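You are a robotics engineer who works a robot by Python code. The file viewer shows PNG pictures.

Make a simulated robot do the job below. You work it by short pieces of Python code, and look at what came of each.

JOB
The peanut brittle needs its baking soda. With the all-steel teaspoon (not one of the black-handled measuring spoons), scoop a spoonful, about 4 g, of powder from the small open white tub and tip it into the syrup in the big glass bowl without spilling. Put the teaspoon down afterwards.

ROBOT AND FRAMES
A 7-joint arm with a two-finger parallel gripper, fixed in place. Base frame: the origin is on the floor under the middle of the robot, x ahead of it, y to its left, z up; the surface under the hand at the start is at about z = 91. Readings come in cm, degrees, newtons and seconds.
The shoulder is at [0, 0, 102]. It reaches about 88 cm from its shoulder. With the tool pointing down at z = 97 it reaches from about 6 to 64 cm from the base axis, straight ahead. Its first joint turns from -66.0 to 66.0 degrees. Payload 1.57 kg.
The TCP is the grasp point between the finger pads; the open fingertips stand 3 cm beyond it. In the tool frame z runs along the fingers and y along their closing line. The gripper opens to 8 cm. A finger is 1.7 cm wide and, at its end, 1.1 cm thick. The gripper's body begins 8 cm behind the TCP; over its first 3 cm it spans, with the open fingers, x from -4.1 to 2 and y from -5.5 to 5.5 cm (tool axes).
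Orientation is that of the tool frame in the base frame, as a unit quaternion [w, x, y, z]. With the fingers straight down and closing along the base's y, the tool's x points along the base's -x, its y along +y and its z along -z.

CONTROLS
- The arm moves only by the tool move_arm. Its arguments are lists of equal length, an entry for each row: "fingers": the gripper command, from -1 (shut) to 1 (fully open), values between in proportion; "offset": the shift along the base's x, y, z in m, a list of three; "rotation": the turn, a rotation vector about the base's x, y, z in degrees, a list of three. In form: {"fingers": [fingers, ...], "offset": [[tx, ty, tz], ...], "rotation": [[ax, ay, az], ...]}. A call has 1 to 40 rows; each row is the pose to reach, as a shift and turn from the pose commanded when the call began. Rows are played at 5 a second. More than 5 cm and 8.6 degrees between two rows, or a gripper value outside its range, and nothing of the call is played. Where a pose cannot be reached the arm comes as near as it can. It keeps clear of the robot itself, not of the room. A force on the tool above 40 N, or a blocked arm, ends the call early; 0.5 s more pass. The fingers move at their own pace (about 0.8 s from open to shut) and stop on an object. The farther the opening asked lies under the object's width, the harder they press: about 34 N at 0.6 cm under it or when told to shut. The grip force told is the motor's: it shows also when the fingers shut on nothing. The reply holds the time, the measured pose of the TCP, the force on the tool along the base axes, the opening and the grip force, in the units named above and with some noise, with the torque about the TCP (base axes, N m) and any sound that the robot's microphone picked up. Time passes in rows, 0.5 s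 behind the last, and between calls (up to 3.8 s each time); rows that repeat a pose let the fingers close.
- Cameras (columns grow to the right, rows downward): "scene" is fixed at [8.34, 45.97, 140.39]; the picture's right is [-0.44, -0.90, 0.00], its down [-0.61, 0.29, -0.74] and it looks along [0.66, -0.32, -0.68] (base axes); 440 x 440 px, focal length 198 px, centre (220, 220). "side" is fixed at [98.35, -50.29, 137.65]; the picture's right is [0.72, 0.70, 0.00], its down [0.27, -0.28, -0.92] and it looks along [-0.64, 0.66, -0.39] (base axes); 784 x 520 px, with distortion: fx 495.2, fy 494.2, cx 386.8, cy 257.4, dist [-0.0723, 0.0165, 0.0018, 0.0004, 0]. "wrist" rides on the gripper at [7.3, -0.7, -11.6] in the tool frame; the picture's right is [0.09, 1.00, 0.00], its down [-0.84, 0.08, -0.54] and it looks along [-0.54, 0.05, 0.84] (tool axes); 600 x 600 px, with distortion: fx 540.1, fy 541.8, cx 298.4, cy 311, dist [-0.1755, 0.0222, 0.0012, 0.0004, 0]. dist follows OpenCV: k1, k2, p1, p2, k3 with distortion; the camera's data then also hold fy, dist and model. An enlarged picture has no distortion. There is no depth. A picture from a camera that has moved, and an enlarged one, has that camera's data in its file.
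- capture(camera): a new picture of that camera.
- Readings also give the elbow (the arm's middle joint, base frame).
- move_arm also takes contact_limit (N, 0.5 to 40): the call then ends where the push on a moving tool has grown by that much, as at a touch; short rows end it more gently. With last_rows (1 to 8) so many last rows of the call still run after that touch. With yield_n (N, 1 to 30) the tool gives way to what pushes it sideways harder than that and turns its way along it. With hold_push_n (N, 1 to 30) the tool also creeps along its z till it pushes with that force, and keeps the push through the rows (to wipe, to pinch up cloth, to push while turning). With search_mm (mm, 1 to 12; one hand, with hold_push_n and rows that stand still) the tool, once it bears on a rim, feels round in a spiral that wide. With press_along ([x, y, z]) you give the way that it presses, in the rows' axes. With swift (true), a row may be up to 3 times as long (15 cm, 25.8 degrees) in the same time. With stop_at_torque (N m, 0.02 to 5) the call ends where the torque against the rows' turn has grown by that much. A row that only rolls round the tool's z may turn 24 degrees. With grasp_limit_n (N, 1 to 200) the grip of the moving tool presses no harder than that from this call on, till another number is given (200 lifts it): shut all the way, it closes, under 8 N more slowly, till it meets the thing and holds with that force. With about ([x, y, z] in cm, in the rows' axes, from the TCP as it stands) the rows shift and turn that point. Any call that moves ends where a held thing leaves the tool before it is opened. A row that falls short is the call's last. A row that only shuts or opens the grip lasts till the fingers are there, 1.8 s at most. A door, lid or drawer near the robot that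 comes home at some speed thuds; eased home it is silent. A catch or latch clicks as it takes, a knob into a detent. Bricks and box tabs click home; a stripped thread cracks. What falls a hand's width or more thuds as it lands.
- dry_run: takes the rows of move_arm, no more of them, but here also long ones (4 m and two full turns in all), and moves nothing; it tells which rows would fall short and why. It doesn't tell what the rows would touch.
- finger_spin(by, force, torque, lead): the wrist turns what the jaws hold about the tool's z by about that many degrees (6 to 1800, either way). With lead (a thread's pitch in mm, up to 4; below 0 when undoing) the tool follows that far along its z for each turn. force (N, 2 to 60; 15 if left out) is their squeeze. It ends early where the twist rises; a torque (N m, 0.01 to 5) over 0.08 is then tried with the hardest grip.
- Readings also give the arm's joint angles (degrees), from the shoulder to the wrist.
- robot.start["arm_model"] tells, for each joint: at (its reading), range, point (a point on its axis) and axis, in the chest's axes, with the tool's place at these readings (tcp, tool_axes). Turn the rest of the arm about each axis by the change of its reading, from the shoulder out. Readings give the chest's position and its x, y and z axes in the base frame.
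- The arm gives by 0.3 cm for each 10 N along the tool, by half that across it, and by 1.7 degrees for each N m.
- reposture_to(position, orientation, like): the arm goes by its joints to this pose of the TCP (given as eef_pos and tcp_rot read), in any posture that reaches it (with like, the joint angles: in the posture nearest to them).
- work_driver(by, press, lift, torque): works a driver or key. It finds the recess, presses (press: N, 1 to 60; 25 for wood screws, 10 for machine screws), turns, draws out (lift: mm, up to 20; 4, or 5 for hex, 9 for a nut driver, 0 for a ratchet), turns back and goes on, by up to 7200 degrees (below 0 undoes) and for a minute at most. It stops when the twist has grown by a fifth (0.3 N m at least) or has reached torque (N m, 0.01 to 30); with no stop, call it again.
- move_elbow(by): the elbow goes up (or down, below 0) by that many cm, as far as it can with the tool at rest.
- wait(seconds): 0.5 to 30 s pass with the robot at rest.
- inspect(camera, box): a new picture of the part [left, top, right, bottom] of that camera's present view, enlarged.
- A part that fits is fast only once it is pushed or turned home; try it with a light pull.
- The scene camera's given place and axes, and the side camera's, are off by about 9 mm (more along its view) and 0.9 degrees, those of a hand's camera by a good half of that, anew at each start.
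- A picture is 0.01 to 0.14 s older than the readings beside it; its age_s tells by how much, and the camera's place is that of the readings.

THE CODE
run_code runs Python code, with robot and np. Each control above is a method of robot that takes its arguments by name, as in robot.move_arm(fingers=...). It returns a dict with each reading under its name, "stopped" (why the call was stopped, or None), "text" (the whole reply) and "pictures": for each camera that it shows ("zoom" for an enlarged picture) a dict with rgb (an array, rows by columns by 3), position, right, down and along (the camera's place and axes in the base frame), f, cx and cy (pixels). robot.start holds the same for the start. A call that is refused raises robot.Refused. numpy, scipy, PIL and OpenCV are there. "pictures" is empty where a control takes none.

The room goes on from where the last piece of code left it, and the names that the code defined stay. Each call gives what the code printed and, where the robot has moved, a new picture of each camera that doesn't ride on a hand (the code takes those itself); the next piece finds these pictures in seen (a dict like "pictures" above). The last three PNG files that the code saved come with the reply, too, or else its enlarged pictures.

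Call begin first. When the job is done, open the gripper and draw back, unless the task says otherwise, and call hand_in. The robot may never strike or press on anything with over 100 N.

Request:
begin()

```text
The code runs in /workdir/runs/start0.
time: 0.0
eef_pos: [36.85, 12.03, 121.18]
tcp_rot: [0.001, 0.001, 1.0, 0.0]
ft_force: [-0.8, 0.2, 0.7]
ft_torque: [0.02, 0.01, -0.02]
grip_width: 7.98
grasp_force: 0.0
joint angles: [-18.1, 11.2, 0.4, 73.2, 0.0, 95.1, 18.2]
elbow: [9.42, 2.91, 137.66]
chest position: [-0.08, -0.11, 102.06]
chest axes: [[1.0, 0.0, 0.0], [0.0, 1.0, 0.0], [0.0, 0.0, 1.0]]
at 0 s; pictures: scene, side
```

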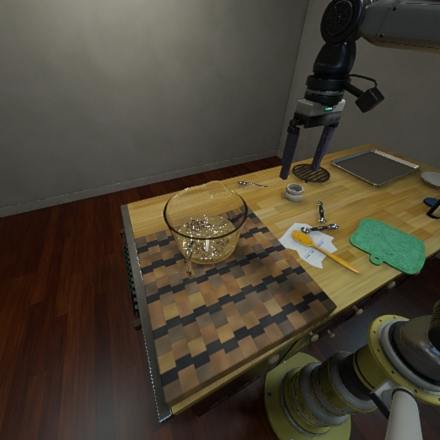

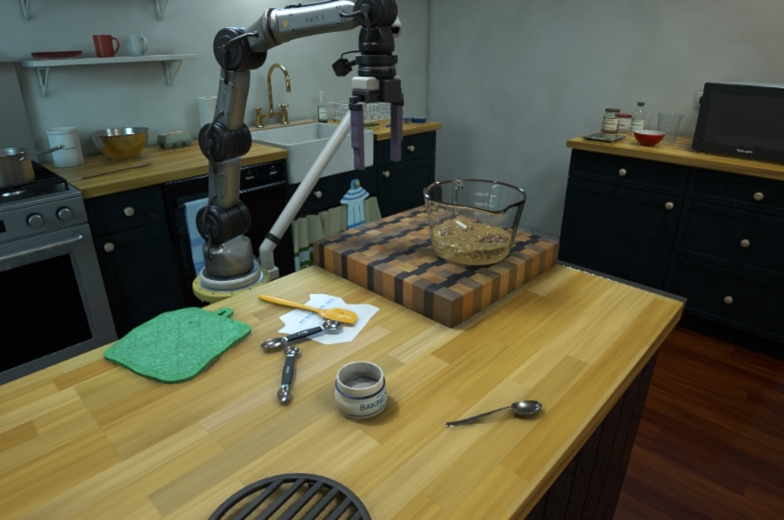

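```python
print(robot.start.keys())
for k,v in robot.start.items():
    if k not in('pictures','text'): print(k,v)
for k,v in robot.start['pictures'].items(): print(k,{a:b for a,b in v.items() if a!='rgb'})
r=robot.inspect(camera='side',box=[320,340,420,440])
r=robot.inspect(camera='side',box=[430,370,560,460])
r=robot.inspect(camera='side',box=[400,160,560,290])
```

```text
dict_keys(['stopped', 'text', 'time', 'eef_pos', 'tcp_rot', 'ft_force', 'ft_torque', 'grip_width', 'grasp_force', 'joint angles', 'elbow', 'chest position', 'chest axes', 'pictures', 'arm_model'])
stopped None
time 0.0
eef_pos [36.85, 12.03, 121.18]
tcp_rot [0.001, 0.001, 1.0, 0.0]
ft_force [-0.8, 0.2, 0.7]
ft_torque [0.02, 0.01, -0.02]
grip_width 7.98
grasp_force 0.0
joint angles [-18.1, 11.2, 0.4, 73.2, 0.0, 95.1, 18.2]
elbow [9.42, 2.91, 137.66]
chest position [-0.08, -0.11, 102.06]
chest axes [[1.0, 0.0, 0.0], [0.0, 1.0, 0.0], [0.0, 0.0, 1.0]]
arm_model {'at': [-18.08, 11.17, 0.37, 73.21, -0.03, 95.12, 18.2], 'range': [[-64.0, 64.0], [-84.0, 118.0], [-26.0, 95.0], [2.0, 147.0], [-164.0, 164.0], [-115.0, 115.0], [-172.0, 172.0]], 'point': [[0.0, 0.0, -11.8], [0.0, 0.0, 0.0], [3.4, 1.11, 18.13], [9.58, 3.13, 35.66], [18.13, 5.92, 39.37], [36.82, 12.02, 41.18], [36.84, 12.02, 34.58]], 'axis': [[0.0, 0.0, -1.0], [-0.3103, 0.9506, 0.0], [-0.3103, 0.9506, 0.0], [-0.3103, 0.9506, 0.0], [0.9466, 0.309, 0.0916], [-0.3103, 0.9506, -0.0004], [0.0024, 0.0003, -1.0]], 'slides': [False, False, False, False, False, False, False], 'tcp': [36.88, 12.03, 19.08], 'tool_axes': [[-1.0, 0.0021, -0.0024], [0.0021, 1.0, 0.0003], [0.0024, 0.0003, -1.0]]}
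scene {'position': array([  8.34,  45.97, 140.39]), 'right': array([-0.4355, -0.9002,  0.    ]), 'down': array([-0.6087,  0.2945, -0.7367]), 'along': array([ 0.6632, -0.3208, -0.6762]), 'f': 197.5, 'cx': 220.0, 'cy': 220.0, 'age_s': 0.038}
wrist {'position': array([ 29.62,  11.34, 132.66]), 'right': array([-9.010e-02,  9.959e-01,  8.000e-04]), 'down': array([0.8366, 0.0753, 0.5427]), 'along': array([ 0.5405,  0.0495, -0.8399]), 'f': 540.1, 'cx': 298.4, 'cy': 311.0, 'fy': 541.8, 'dist': array([-0.1755,  0.0222,  0.0012,  0.0004,  0.    ]), 'model': 'radial', 'age_s': 0.015}
side {'position': array([ 98.35, -50.29, 137.65]), 'right': array([0.7169, 0.6971, 0.    ]), 'down': array([ 0.2747, -0.2825, -0.9191]), 'along': array([-0.6407,  0.6589, -0.3941]), 'f': 495.2, 'cx': 386.8, 'cy': 257.4, 'fy': 494.2, 'dist': array([-0.0723,  0.0165,  0.0018,  0.0004,  0.    ]), 'model': 'radial', 'age_s': 0.057}
at 0 s; pictures: 002_zoom.png, 003_zoom.png, 004_zoom.png
```

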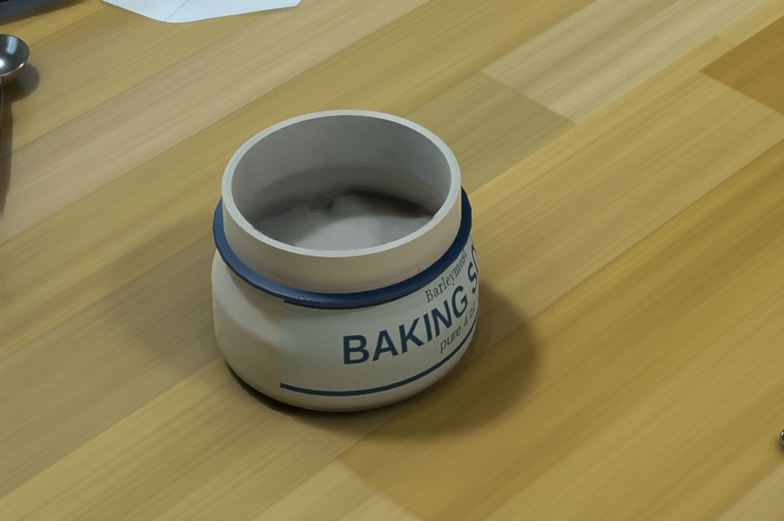

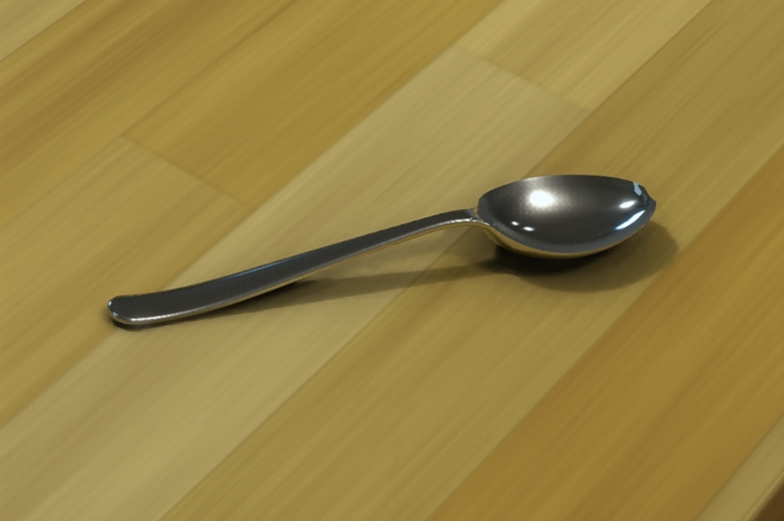

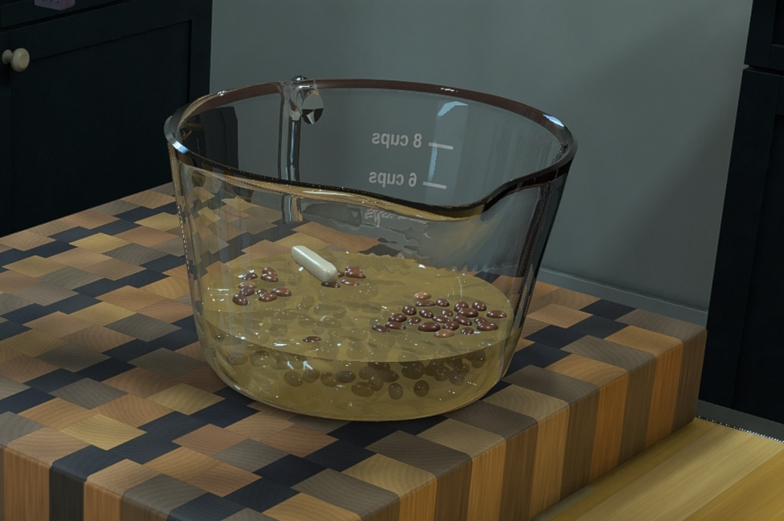

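```python
import cv2
from PIL import Image
from scipy.spatial.transform import Rotation as Rot
np.set_printoptions(precision=2,suppress=True)
def ray(p,u,v):
    f=p['f'];fy=p.get('fy',f)
    if p.get('dist') is not None:
        K=np.array([[f,0,p['cx']],[0,fy,p['cy']],[0,0,1]])
        x,y=cv2.undistortPointsIter(np.array([[[u,v]]],float),K,np.array(p['dist'],float),None,None,(3,100,1e-9))[0,0]
    else: x,y=(u-p['cx'])/f,(v-p['cy'])/fy
    d=x*np.array(p['right'])+y*np.array(p['down'])+np.array(p['along'])
    return np.array(p['position'],float),d/np.linalg.norm(d)
def onz(p,u,v,z):
    o,d=ray(p,u,v); return o+d*(z-o[2])/d[2]
def tri(*obs):
    A=np.zeros((3,3));b=np.zeros(3);rs=[ray(*o) for o in obs]
    for o,d in rs:
        M=np.eye(3)-np.outer(d,d);A+=M;b+=M@o
    X=np.linalg.solve(A,b)
    return X,[round(float(np.linalg.norm(np.cross(X-o,d))),2) for o,d in rs]
def proj(p,X):
    X=np.atleast_2d(X)-np.array(p['position'])
    c=np.stack([X@p['right'],X@p['down'],X@p['along']],1)
    K=np.array([[p['f'],0,p['cx']],[0,p.get('fy',p['f']),p['cy']],[0,0,1]])
    d=np.array(p['dist'],float) if p.get('dist') is not None else np.zeros(5)
    return cv2.projectPoints(c,np.zeros(3),np.zeros(3),K,d)[0][:,0]
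def save(p,n,s=1):
    im=Image.fromarray(np.asarray(p['rgb'] if isinstance(p,dict) else p).astype('uint8'))
    if s!=1: im=im.resize((int(im.width*s),int(im.height*s)),Image.LANCZOS)
    im.save(n)
P=robot.start['pictures']
print('tub',tri((P['side'],360,375),(P['scene'],295,187)))
print('spoon bowl',tri((P['side'],526,407),(P['scene'],243,183)))
print('spoon end',tri((P['side'],447,424),(P['scene'],267,186)))
print('bowl rim',tri((P['side'],474,194),(P['scene'],205,210)))
print('board corner',tri((P['side'],314,244),(P['scene'],336,306)))
save(P['wrist'],'w.png')
z=robot.inspect(camera='scene',box=[220,150,340,270])['pictures']['zoom']; save(z,'z.png')
z=robot.inspect(camera='scene',box=[145,165,265,285])['pictures']['zoom']; save(z,'z2.png')
```

```text
tub (array([ 56.62, -12.06,  95.59]), [0.46, 0.46])
spoon bowl (array([74.25,  2.34, 91.56]), [0.01, 0.01])
spoon end (array([68.04, -7.04, 90.81]), [0.29, 0.29])
bowl rim (array([ 42.75,  33.04, 109.81]), [0.33, 0.33])
board corner (array([14.29, 13.32, 96.05]), [0.63, 0.63])
at 0 s; pictures: w.png, z.png, z2.png
```

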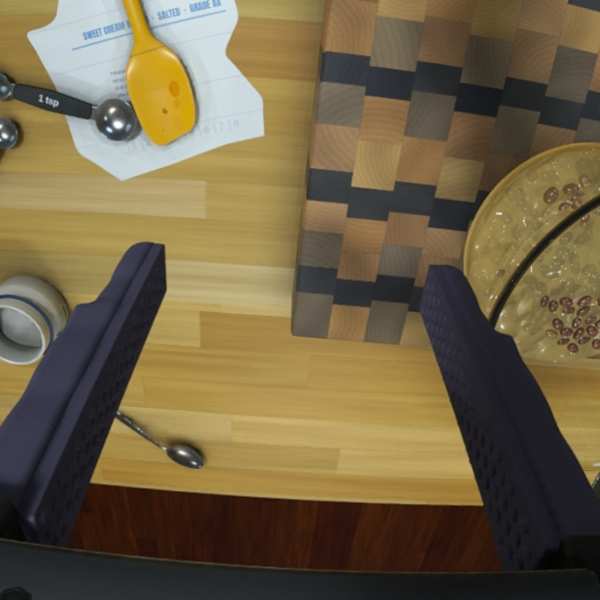

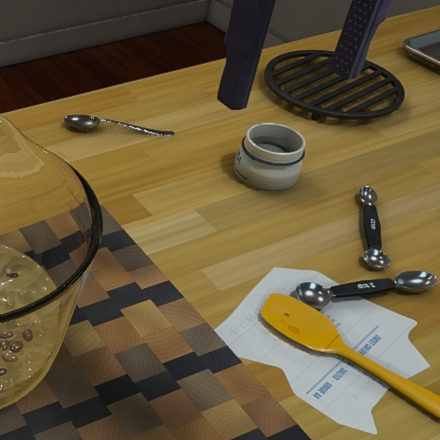

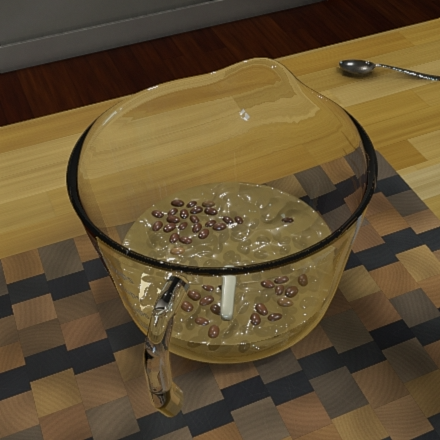

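```python
def q2R(q): return Rot.from_quat([q[1],q[2],q[3],q[0]]).as_matrix()
def R2q(R):
    q=Rot.from_matrix(R).as_quat(); return [q[3],q[0],q[1],q[2]]
def Rh(h,th):
    h=np.radians(h);th=np.radians(th);H=np.array([np.cos(h),np.sin(h),0]);Z=np.array([0,0,1.])
    z=np.sin(th)*H-np.cos(th)*Z;x=np.cos(th)*H+np.sin(th)*Z
    return np.stack([x,np.cross(z,x),z],1)
S=dict(p=np.array(robot.start['eef_pos']),R=q2R(robot.start['tcp_rot']),g=1.0,last=robot.start)
def rows(poses,g=None):
    g=S['g'] if g is None else g
    gs=list(g) if np.ndim(g) else [g]*len(poses)
    return dict(fingers=[float(x) for x in gs],offset=[((np.array(p)-S['p'])/100).tolist() for p,R in poses],
      rotation=[Rot.from_matrix(R@S['R'].T).as_rotvec(degrees=True).tolist() for p,R in poses])
def brief(r):
    R=q2R(r['tcp_rot'])
    print('t',r['time'],'p',r['eef_pos'],'z',R[:,2],'F',r['ft_force'],'T',r['ft_torque'],'w',r['grip_width'],'gf',r['grasp_force'],'q',r['joint angles'],'stop',r['stopped'])
def play(poses,g=None,quiet=False,**kw):
    for i in range(0,len(poses),40):
        ch=poses[i:i+40]; a=rows(ch,g[i:i+40] if np.ndim(g) else g)
        r=robot.move_arm(**a,**kw); S['last']=r; S['g']=a['fingers'][-1]
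        if r['stopped']:
            S['p']=np.array(r['eef_pos']);S['R']=q2R(r['tcp_rot']);print(r['text']);return r
        S['p']=np.array(ch[-1][0],float);S['R']=ch[-1][1]
    if not quiet: brief(r)
    e=np.linalg.norm(np.array(r['eef_pos'])-S['p']);ea=np.degrees(Rot.from_matrix(q2R(r['tcp_rot'])@S['R'].T).magnitude())
    if e>0.3 or ea>1: print('ERR',e,ea,r['text'])
    return r
def path(p,R,step=2.5,astep=6,pt=None,p0=None,R0=None,ease=True):
    p0=S['p'] if p0 is None else np.array(p0,float);R0=S['R'] if R0 is None else R0
    p=np.array(p,float);pt=np.zeros(3) if pt is None else np.array(pt)
    rv=Rot.from_matrix(R@R0.T).as_rotvec();a=p0+R0@pt;b=p+R@pt
    n=max(np.linalg.norm(p-p0)/step,np.linalg.norm(b-a)/step,np.degrees(np.linalg.norm(rv))/astep)
    n=max(1,int(np.ceil(n*(1.5 if ease else 1))))
    out=[]
    for i in range(1,n+1):
        s=i/n
        if ease: s=s*s*(3-2*s)
        Ri=Rot.from_rotvec(rv*s).as_matrix()@R0
        out.append((a+(b-a)*s-Ri@pt,Ri))
    return out
def goto(p,R=None,g=None,step=2.5,astep=6,pt=None,**kw):
    R=S['R'] if R is None else R
    return play(path(p,R,step,astep,pt),g,**kw)
def dry(poses):
    r=robot.dry_run(**rows(poses)); print(r['text'])
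def cap(c='wrist'): return robot.capture(camera=c)['pictures'][c]
def zoom(c,box): return robot.inspect(camera=c,box=[int(b) for b in box])['pictures']['zoom']
dry([([57,-10,108],Rh(56,35))])
for th in (25,35,45,55):
    R=Rh(56,th); tip=np.array([69.8,-4.3,91.3]); print(th); dry([([57,-10,108],Rh(56,35)),(tip-3*R[:,2],R)])
```

```text
every row is in reach
25
every row is in reach
35
every row is in reach
45
every row is in reach
55
every row is in reach
at 0 s; pictures: scene, side
```

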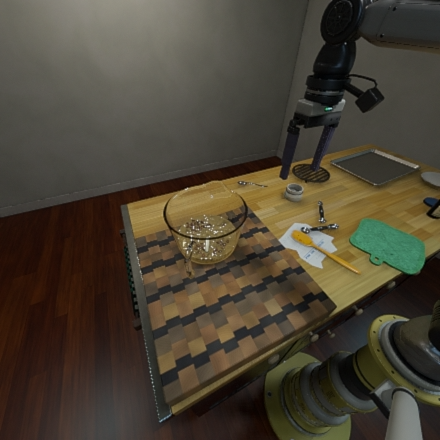

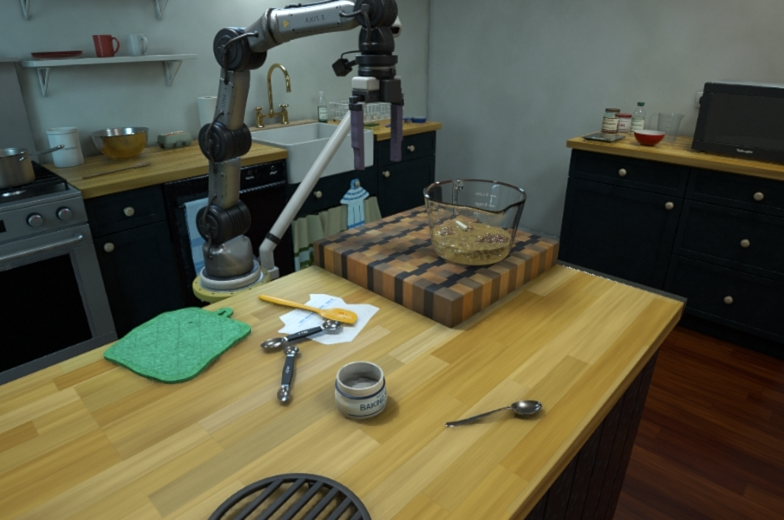

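```python
goto([50,-10,120],Rh(56,10))
goto([56.5,-12.5,106],Rh(56,33))
w1=cap();save(w1,'w.png')
print({a:b for a,b in w1.items() if a!='rgb'})
```

```text
t 6.9 p [50.08, -9.94, 119.86] z [ 0.1   0.15 -0.98] F [-1.0, 0.7, 0.4] T [0.0, -0.02, 0.0] w 7.98 gf 0.1 q [15.4, 34.1, -3.8, 45.9, 9.7, 100.5, 110.7] stop None
t 9.4 p [56.57, -12.61, 105.8] z [ 0.31  0.45 -0.84] F [0.0, 0.5, -0.9] T [-0.02, -0.02, 0.02] w 7.98 gf 0.0 q [24.2, 35.5, 8.5, 59.4, 33.8, 73.1, 91.0] stop None
{'position': array([ 55.95, -12.25, 119.49]), 'right': array([ 0.87, -0.5 ,  0.05]), 'down': array([-0.5 , -0.87,  0.  ]), 'along': array([ 0.04, -0.03, -1.  ]), 'f': 540.1, 'cx': 298.4, 'cy': 311.0, 'fy': 541.8, 'dist': array([-0.18,  0.02,  0.  ,  0.  ,  0.  ]), 'model': 'radial', 'age_s': 0.023}
at 9 s; pictures: scene, side, w.png
```

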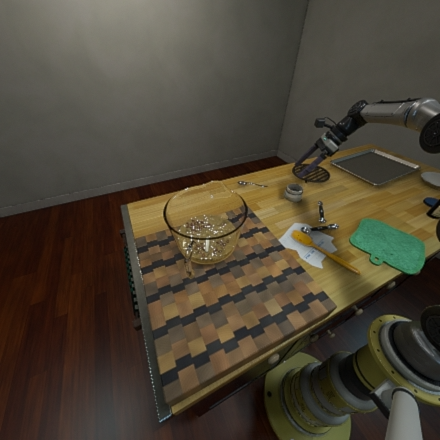

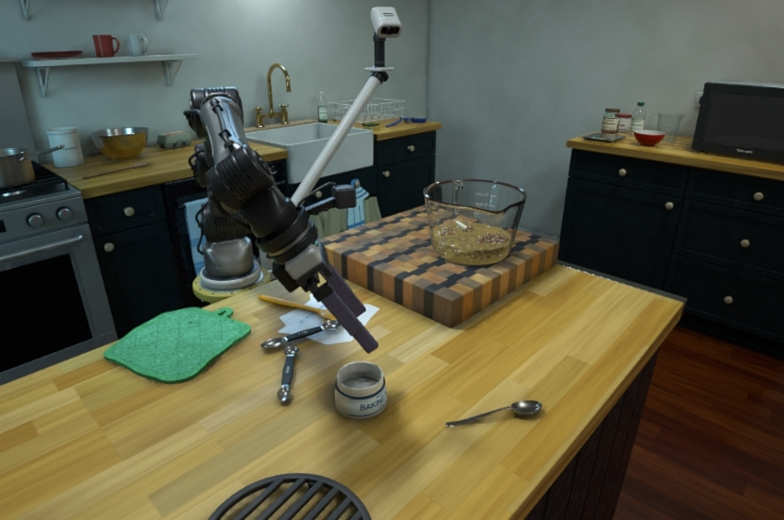

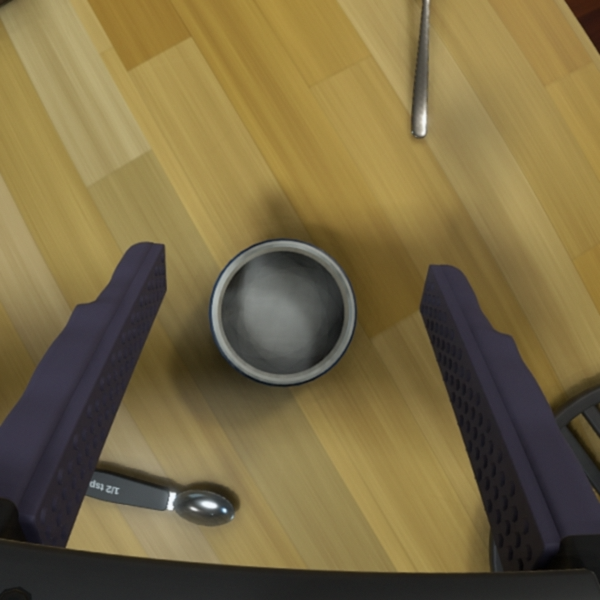

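```python
t1=zoom('wrist',[193,222,373,402]);save(t1,'t1.png')
sz=zoom('side',[290,240,420,430]);
goto([62,-3.5,106],Rh(56,33))
w2=cap();save(w2,'w2.png')
goto([70.5,-3,102],Rh(56,33))
w3=cap();save(w3,'w3.png')
```

```text
t 11.2 p [61.97, -3.46, 105.75] z [ 0.31  0.44 -0.84] F [0.0, -0.2, 0.6] T [-0.01, 0.02, 0.02] w 7.98 gf 0.1 q [13.6, 41.3, 5.9, 52.4, 32.3, 70.7, 102.4] stop None
t 12.7 p [68.95, -3.02, 102.5] z [ 0.3   0.45 -0.84] F [0.3, 0.9, -0.3] T [0.04, 0.01, 0.02] w 7.98 gf 0.0 q [11.8, 72.6, -7.8, 14.6, 30.3, 87.2, 114.6] stop None
ERR 1.6287725439729117 0.17859992551810422 time: 12.7
eef_pos: [68.95, -3.02, 102.5]
tcp_rot: [-0.134, 0.847, 0.449, 0.25]
ft_force: [0.3, 0.9, -0.3]
ft_torque: [0.04, 0.01, 0.02]
grip_width: 7.98
grasp_force: 0.0
joint angles: [11.8, 72.6, -7.8, 14.6, 30.3, 87.2, 114.6]
elbow: [34.53, -7.43, 112.83]
out of reach, approached as far as the arm can: row 5 (row 5: the arm is stretched; short by 0.9 cm and 0.0 degrees)
joints allow a turn about the tool's z of: [60.0, -280.0]
chest position: [-0.08, -0.11, 102.06]
chest axes: [[1.0, 0.0, 0.0], [0.0, 1.0, 0.0], [0.0, 0.0, 1.0]]
at 13 s; pictures: scene, side, t1.png, w2.png, w3.png
```

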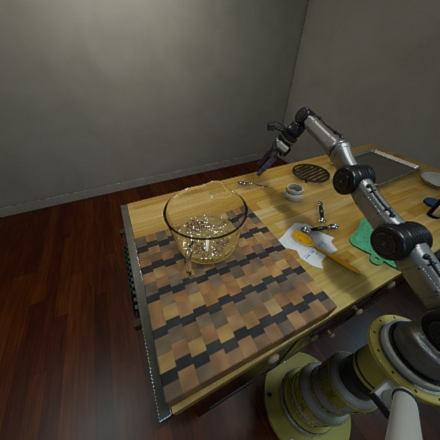

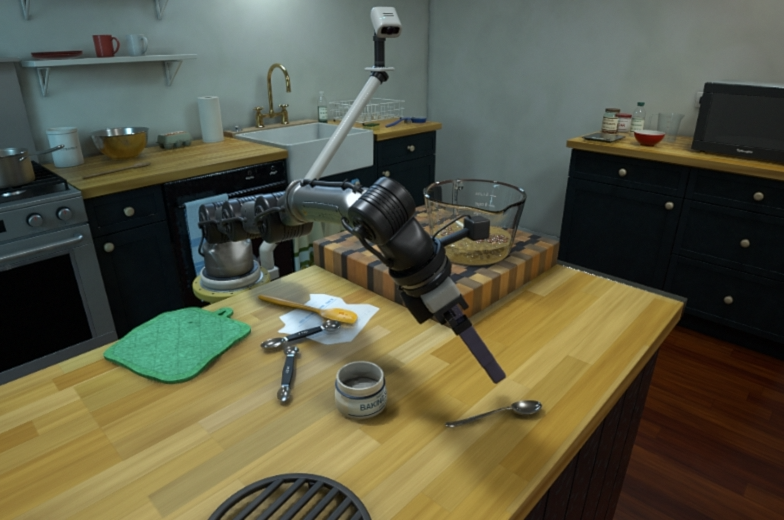

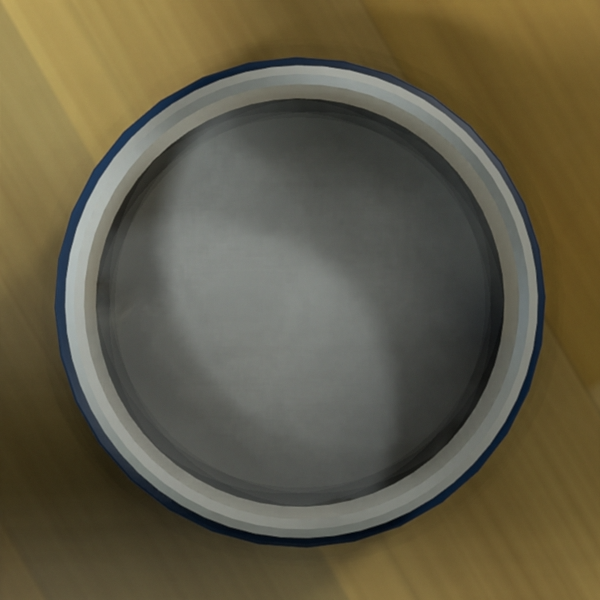

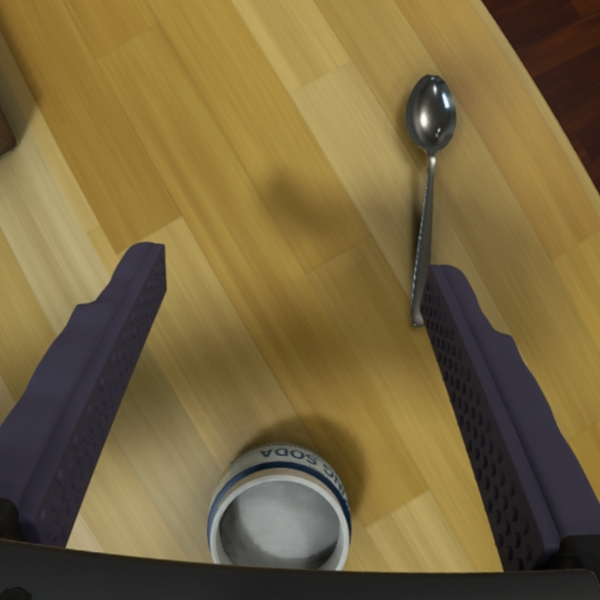

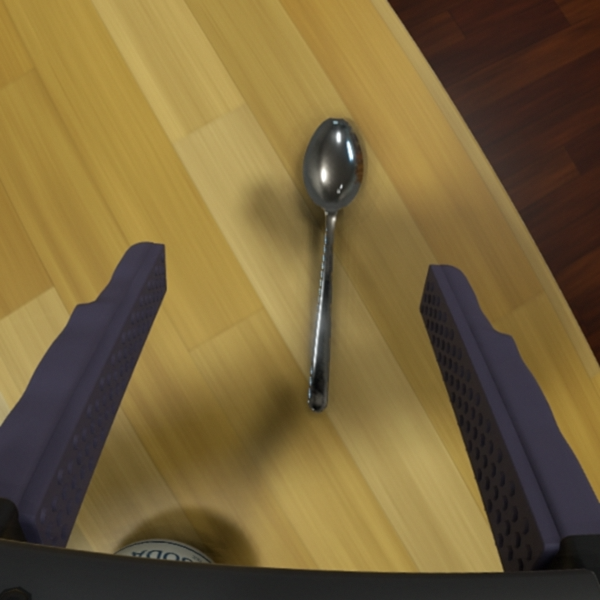

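```python
s3=zoom('wrist',[170,105,480,415]);save(s3,'s3.png')
s3b=zoom('wrist',[275,110,395,230]);save(s3b,'s3b.png')
print('end',tri((w1,419,137),(w2,417,326),(w3,317,411)))
print('tip',tri((w2,431,75),(w3,335,118)))
print('neck',tri((w2,432,153),(w3,332,211)))
print('plank corner',tri((w1,371,57),(w2,371,238),(w3,257,313)))
print('plank corner',tri((w1,191,38),(w2,181,217),(w3,53,287)))
ss=zoom('side',[430,370,560,460])
print('side end',tri((w1,419,137),(w2,417,326),(w3,317,411),(ss,110,312)))
print('side tip',tri((w2,431,75),(w3,335,118),(ss,648,192)))
print('side neck',tri((w2,432,153),(w3,332,211),(ss,478,214)))
```

```text
end (array([67.9 , -8.  , 90.49]), [0.04, 0.08, 0.05])
tip (array([75.7 ,  3.77, 90.72]), [0.03, 0.03])
neck (array([73.22, -0.17, 91.01]), [0.05, 0.05])
plank corner (array([67.88, -2.61, 90.66]), [0.07, 0.07, 0.11])
plank corner (array([59.63,  3.58, 89.96]), [0.04, 0.07, 0.04])
side end (array([67.86, -7.91, 90.93]), [0.16, 0.14, 0.1, 0.22])
side tip (array([75.39,  3.61, 91.91]), [0.29, 0.12, 0.38])
side neck (array([72.97, -0.2 , 92.2 ]), [0.27, 0.06, 0.28])
at 13 s; pictures: s3.png, s3b.png
```

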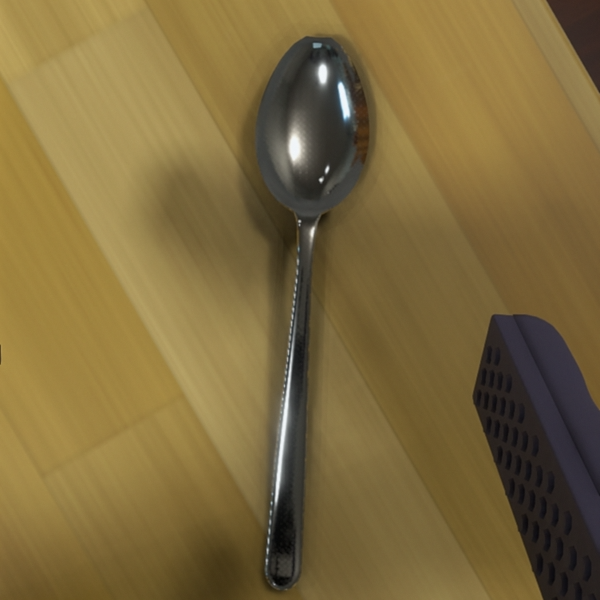

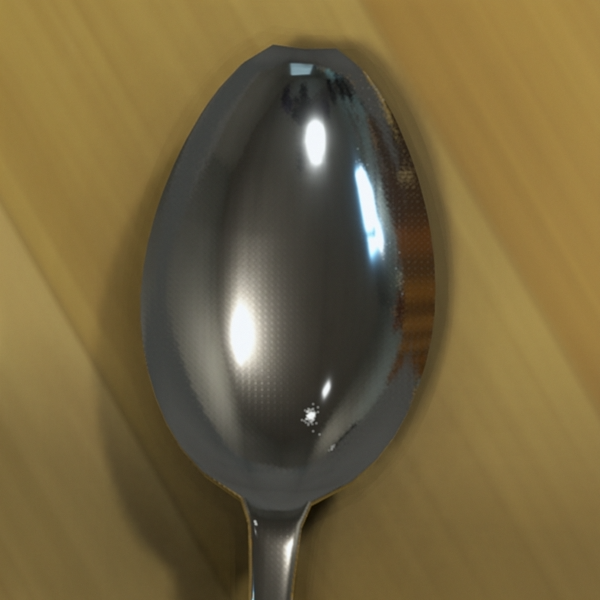

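```python
r=robot.move_arm(fingers=[1,1,1],offset=[[-.01,0,0.005],[-.025,0,0.01],[-.04,0,0.015]],rotation=[[0,0,0]]*3);brief(r)
r=robot.wait(seconds=0.5);brief(r)
```

```text
t 13.9 p [65.08, -2.91, 103.93] z [ 0.31  0.45 -0.84] F [0.0, 0.5, 0.5] T [-0.05, -0.04, -0.02] w 7.98 gf 0.1 q [12.5, 52.1, -2.7, 47.6, 32.2, 72.4, 104.7] stop None
t 14.4 p [65.09, -2.89, 103.95] z [ 0.31  0.45 -0.84] F [0.2, -0.6, 0.1] T [-0.04, -0.01, -0.02] w 7.98 gf 0.1 q [12.4, 52.2, -2.7, 47.4, 32.1, 72.5, 104.8] stop None
at 14 s; pictures: scene, side
```

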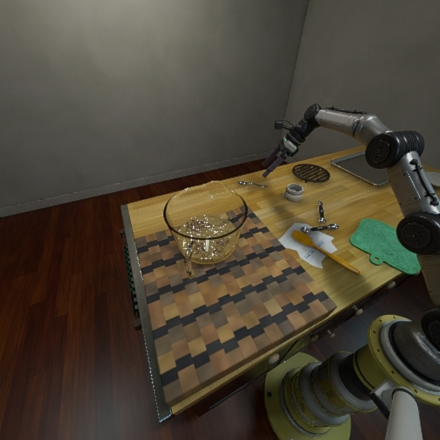

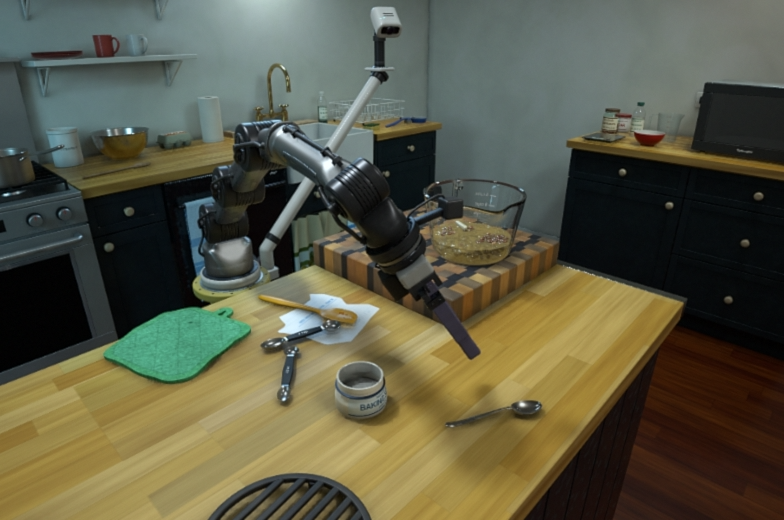

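```python
S['p']=np.array([65.05,-2.95,104.15])
V=[]
def view(tag=None):
    r=robot.wait(seconds=0.5)
    p=cap(); p=dict(p); p['tp']=np.array(r['eef_pos']);p['tR']=q2R(r['tcp_rot']);V.append(p)
    if tag: save(p,tag+'.png')
    return p
view()
tub=np.array([56.2,-12.6,95.5])
def lookpose(X,h,th,d):
    R=Rh(h,th); cam=np.array([7.3,-0.7,-11.6]); al=np.array([-.54,.05,.84])
    return X-R@(cam+d*al),R
ZT=[]
for i,(h,th,d) in enumerate([(56,62,24),(10,60,24),(100,55,24),(150,25,25),(180,0,26),(110,5,26),(56,10,25)]):
    p,R=lookpose(tub,h,th,d)
    t=robot.dry_run(**rows([(p,R)]))['text']
    print(p,t)
    if 'every row' not in t: continue
    goto(p,R); view(); ZT.append(zoom('wrist',[198,211,398,411]))
save(np.vstack([np.hstack([cv2.resize(v['rgb'],(400,400)) for v in V[:4]]),np.hstack([cv2.resize(v['rgb'],(400,400)) for v in (V[4:8]+V[:4])[:4]])]),'m.png')
save(ZT[0],'a.png');save(ZT[-1],'b.png')
```

```text
[ 53.04 -16.38 104.52] every row is in reach
t 17.3 p [52.95, -16.45, 104.65] z [ 0.5   0.73 -0.47] F [-0.8, 0.1, 0.2] T [0.0, -0.01, -0.02] w 7.98 gf 0.1 q [37.7, 37.0, 10.2, 73.4, 64.0, 78.9, 61.3] stop None
[ 51.6  -12.9  104.68] every row is in reach
t 20.6 p [51.64, -13.02, 104.74] z [ 0.85  0.15 -0.5 ] F [0.0, -0.4, 0.2] T [0.0, 0.04, -0.02] w 7.98 gf 0.1 q [26.5, 4.5, 29.0, 101.8, 105.9, 32.1, 51.1] stop None
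[ 56.36 -16.4  105.05] would fall short: row 1 (row 1: joint 6 at its end (1 is at the shoulder); short by 0.9 cm and 13.0 degrees; no clear posture reaches the last pose from here; it does with the tool turned by [3.0, -17.0, -25.0] degrees about the base axes)
[ 54.5  -12.25 106.64] would fall short: row 1 (row 1: joint 6 at its end (1 is at the shoulder); short by 1.0 cm and 31.0 degrees; no clear posture reaches the last pose from here; it does with the tool turned by [6.0, -28.0, -9.0] degrees about the base axes)
[ 49.46 -13.2  105.74] every row is in reach
t 30.2 p [49.49, -13.32, 105.49] z [-0.  0. -1.] F [0.0, -0.2, -1.0] T [-0.01, 0.02, 0.0] w 7.98 gf 0.1 q [15.0, 28.1, 10.0, 64.0, 0.0, 78.2, -14.9] stop None
[ 53.64  -7.33 106.29] every row is in reach
t 34.6 p [53.58, -7.52, 106.33] z [-0.03  0.08 -1.  ] F [-1.0, 0.3, -0.3] T [-0.04, -0.01, 0.04] w 7.98 gf 0.0 q [9.7, 37.2, 5.7, 52.8, 4.3, 86.8, 60.0] stop None
[ 58.25  -8.58 105.83] every row is in reach
t 38.3 p [58.25, -8.65, 105.83] z [ 0.1   0.14 -0.98] F [-0.2, 0.1, 0.1] T [-0.01, 0.01, 0.02] w 7.98 gf 0.1 q [11.9, 43.5, 3.5, 45.5, 9.2, 83.5, 111.3] stop None
at 39 s; pictures: scene, side, m.png, a.png, b.png
```

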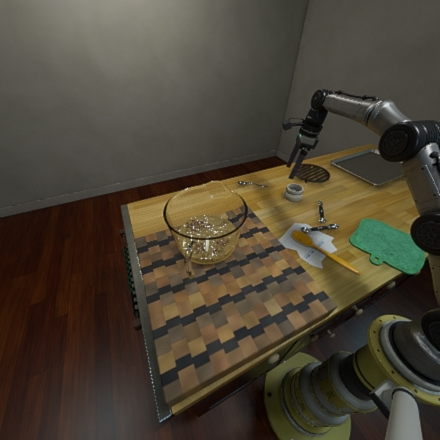

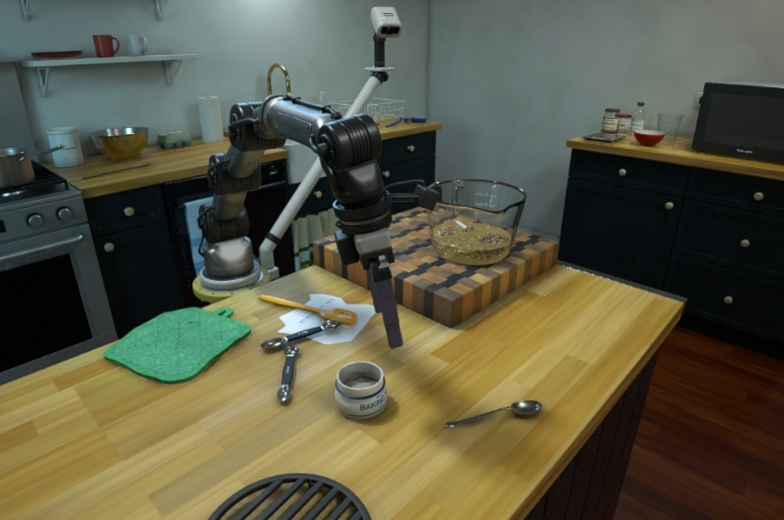

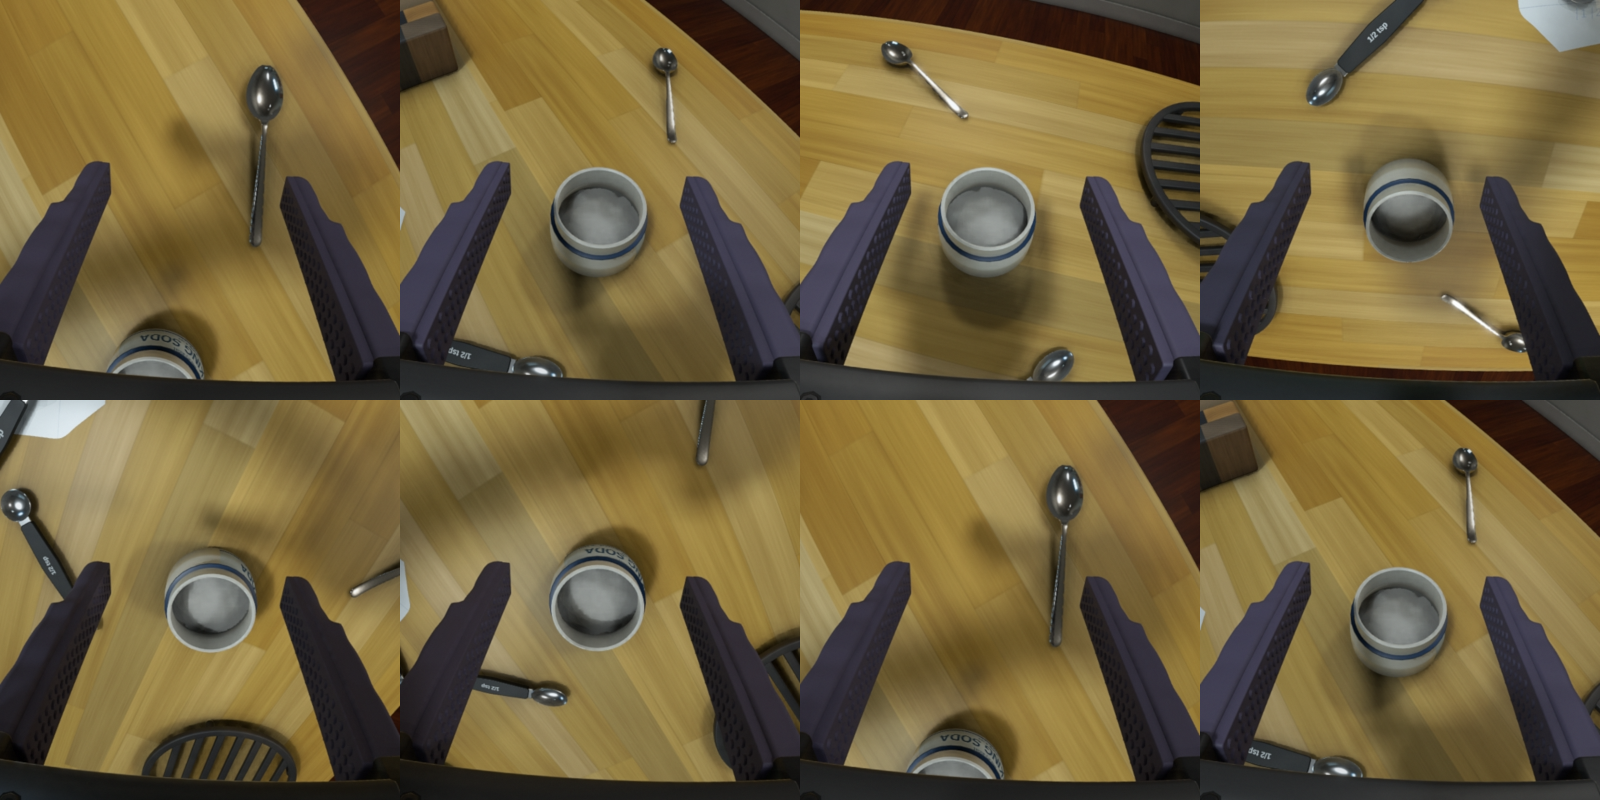

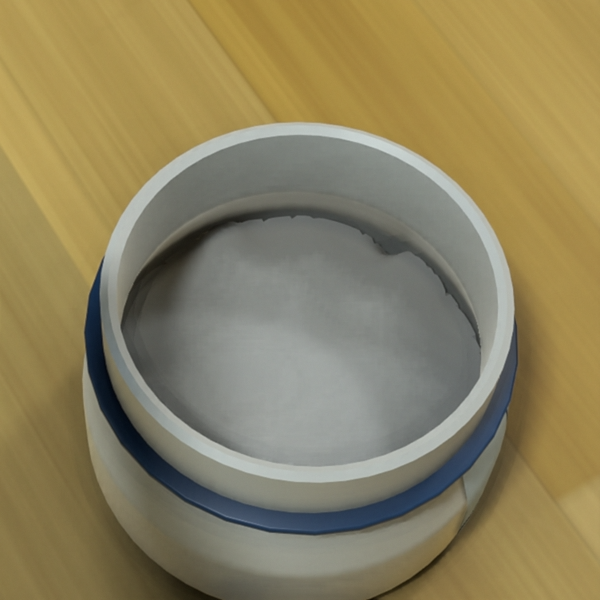

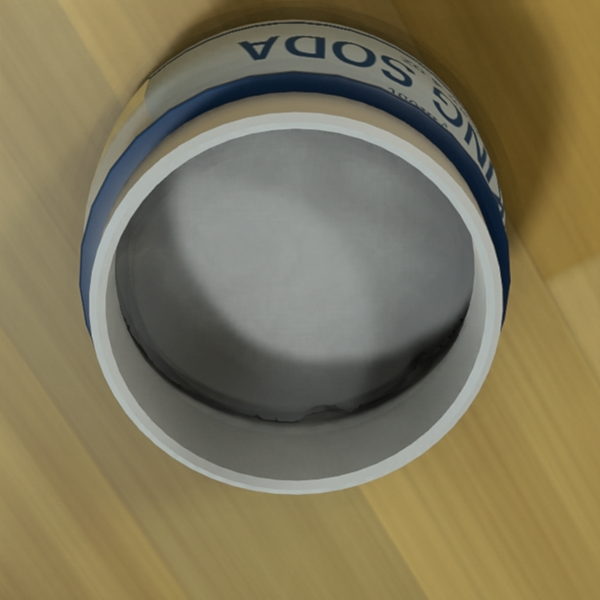

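```python
from scipy.optimize import least_squares
allv=[w1,w2,w3]+V
sidev=dict(robot.start['pictures']['side'])
res=0.05; X0,X1,Y0,Y1=35,80,-30,15
gx,gy=np.meshgrid(np.arange(X0,X1,res),np.arange(Y0,Y1,res))
def projf(p,X):
    X=X-np.array(p['position']); zc=X@p['along']; x=X@p['right']/zc;y=X@p['down']/zc
    r2=x*x+y*y
    if p.get('dist') is not None:
        k1,k2,p1,p2,k3=p['dist'];m=1+k1*r2+k2*r2*r2
        x,y=x*m+2*p1*x*y+p2*(r2+2*x*x),y*m+p1*(r2+2*y*y)+2*p2*x*y
    uv=np.stack([p['f']*x+p['cx'],p.get('fy',p['f'])*y+p['cy']],-1)
    uv[(zc<=0)|(r2>1.2)]=-1000
    return uv
def ortho(p,z):
    uv=projf(p,np.stack([gx,gy,np.full_like(gx,z)],-1)).astype('float32')
    im=cv2.remap(np.asarray(p['rgb']),uv[...,0],uv[...,1],cv2.INTER_LINEAR)
    hsv=cv2.cvtColor(im,cv2.COLOR_RGB2HSV)
    m=(hsv[...,0]>14)&(hsv[...,0]<30)&(hsv[...,1]>70)&(hsv[...,2]>70)
    m=cv2.erode(m.astype('uint8'),np.ones((9,9),'uint8'))
    return im,m
O=[ortho(p,90.7) for p in allv]
save(np.vstack([np.hstack([cv2.resize(o[0],(450,450)) for o in O[i:i+3]]) for i in (0,3,6)]),'m.png')
save(O[0][0],'o0.png'); save(O[4][0],'o4.png')
```

```text
at 39 s; pictures: m.png, o0.png, o4.png
```

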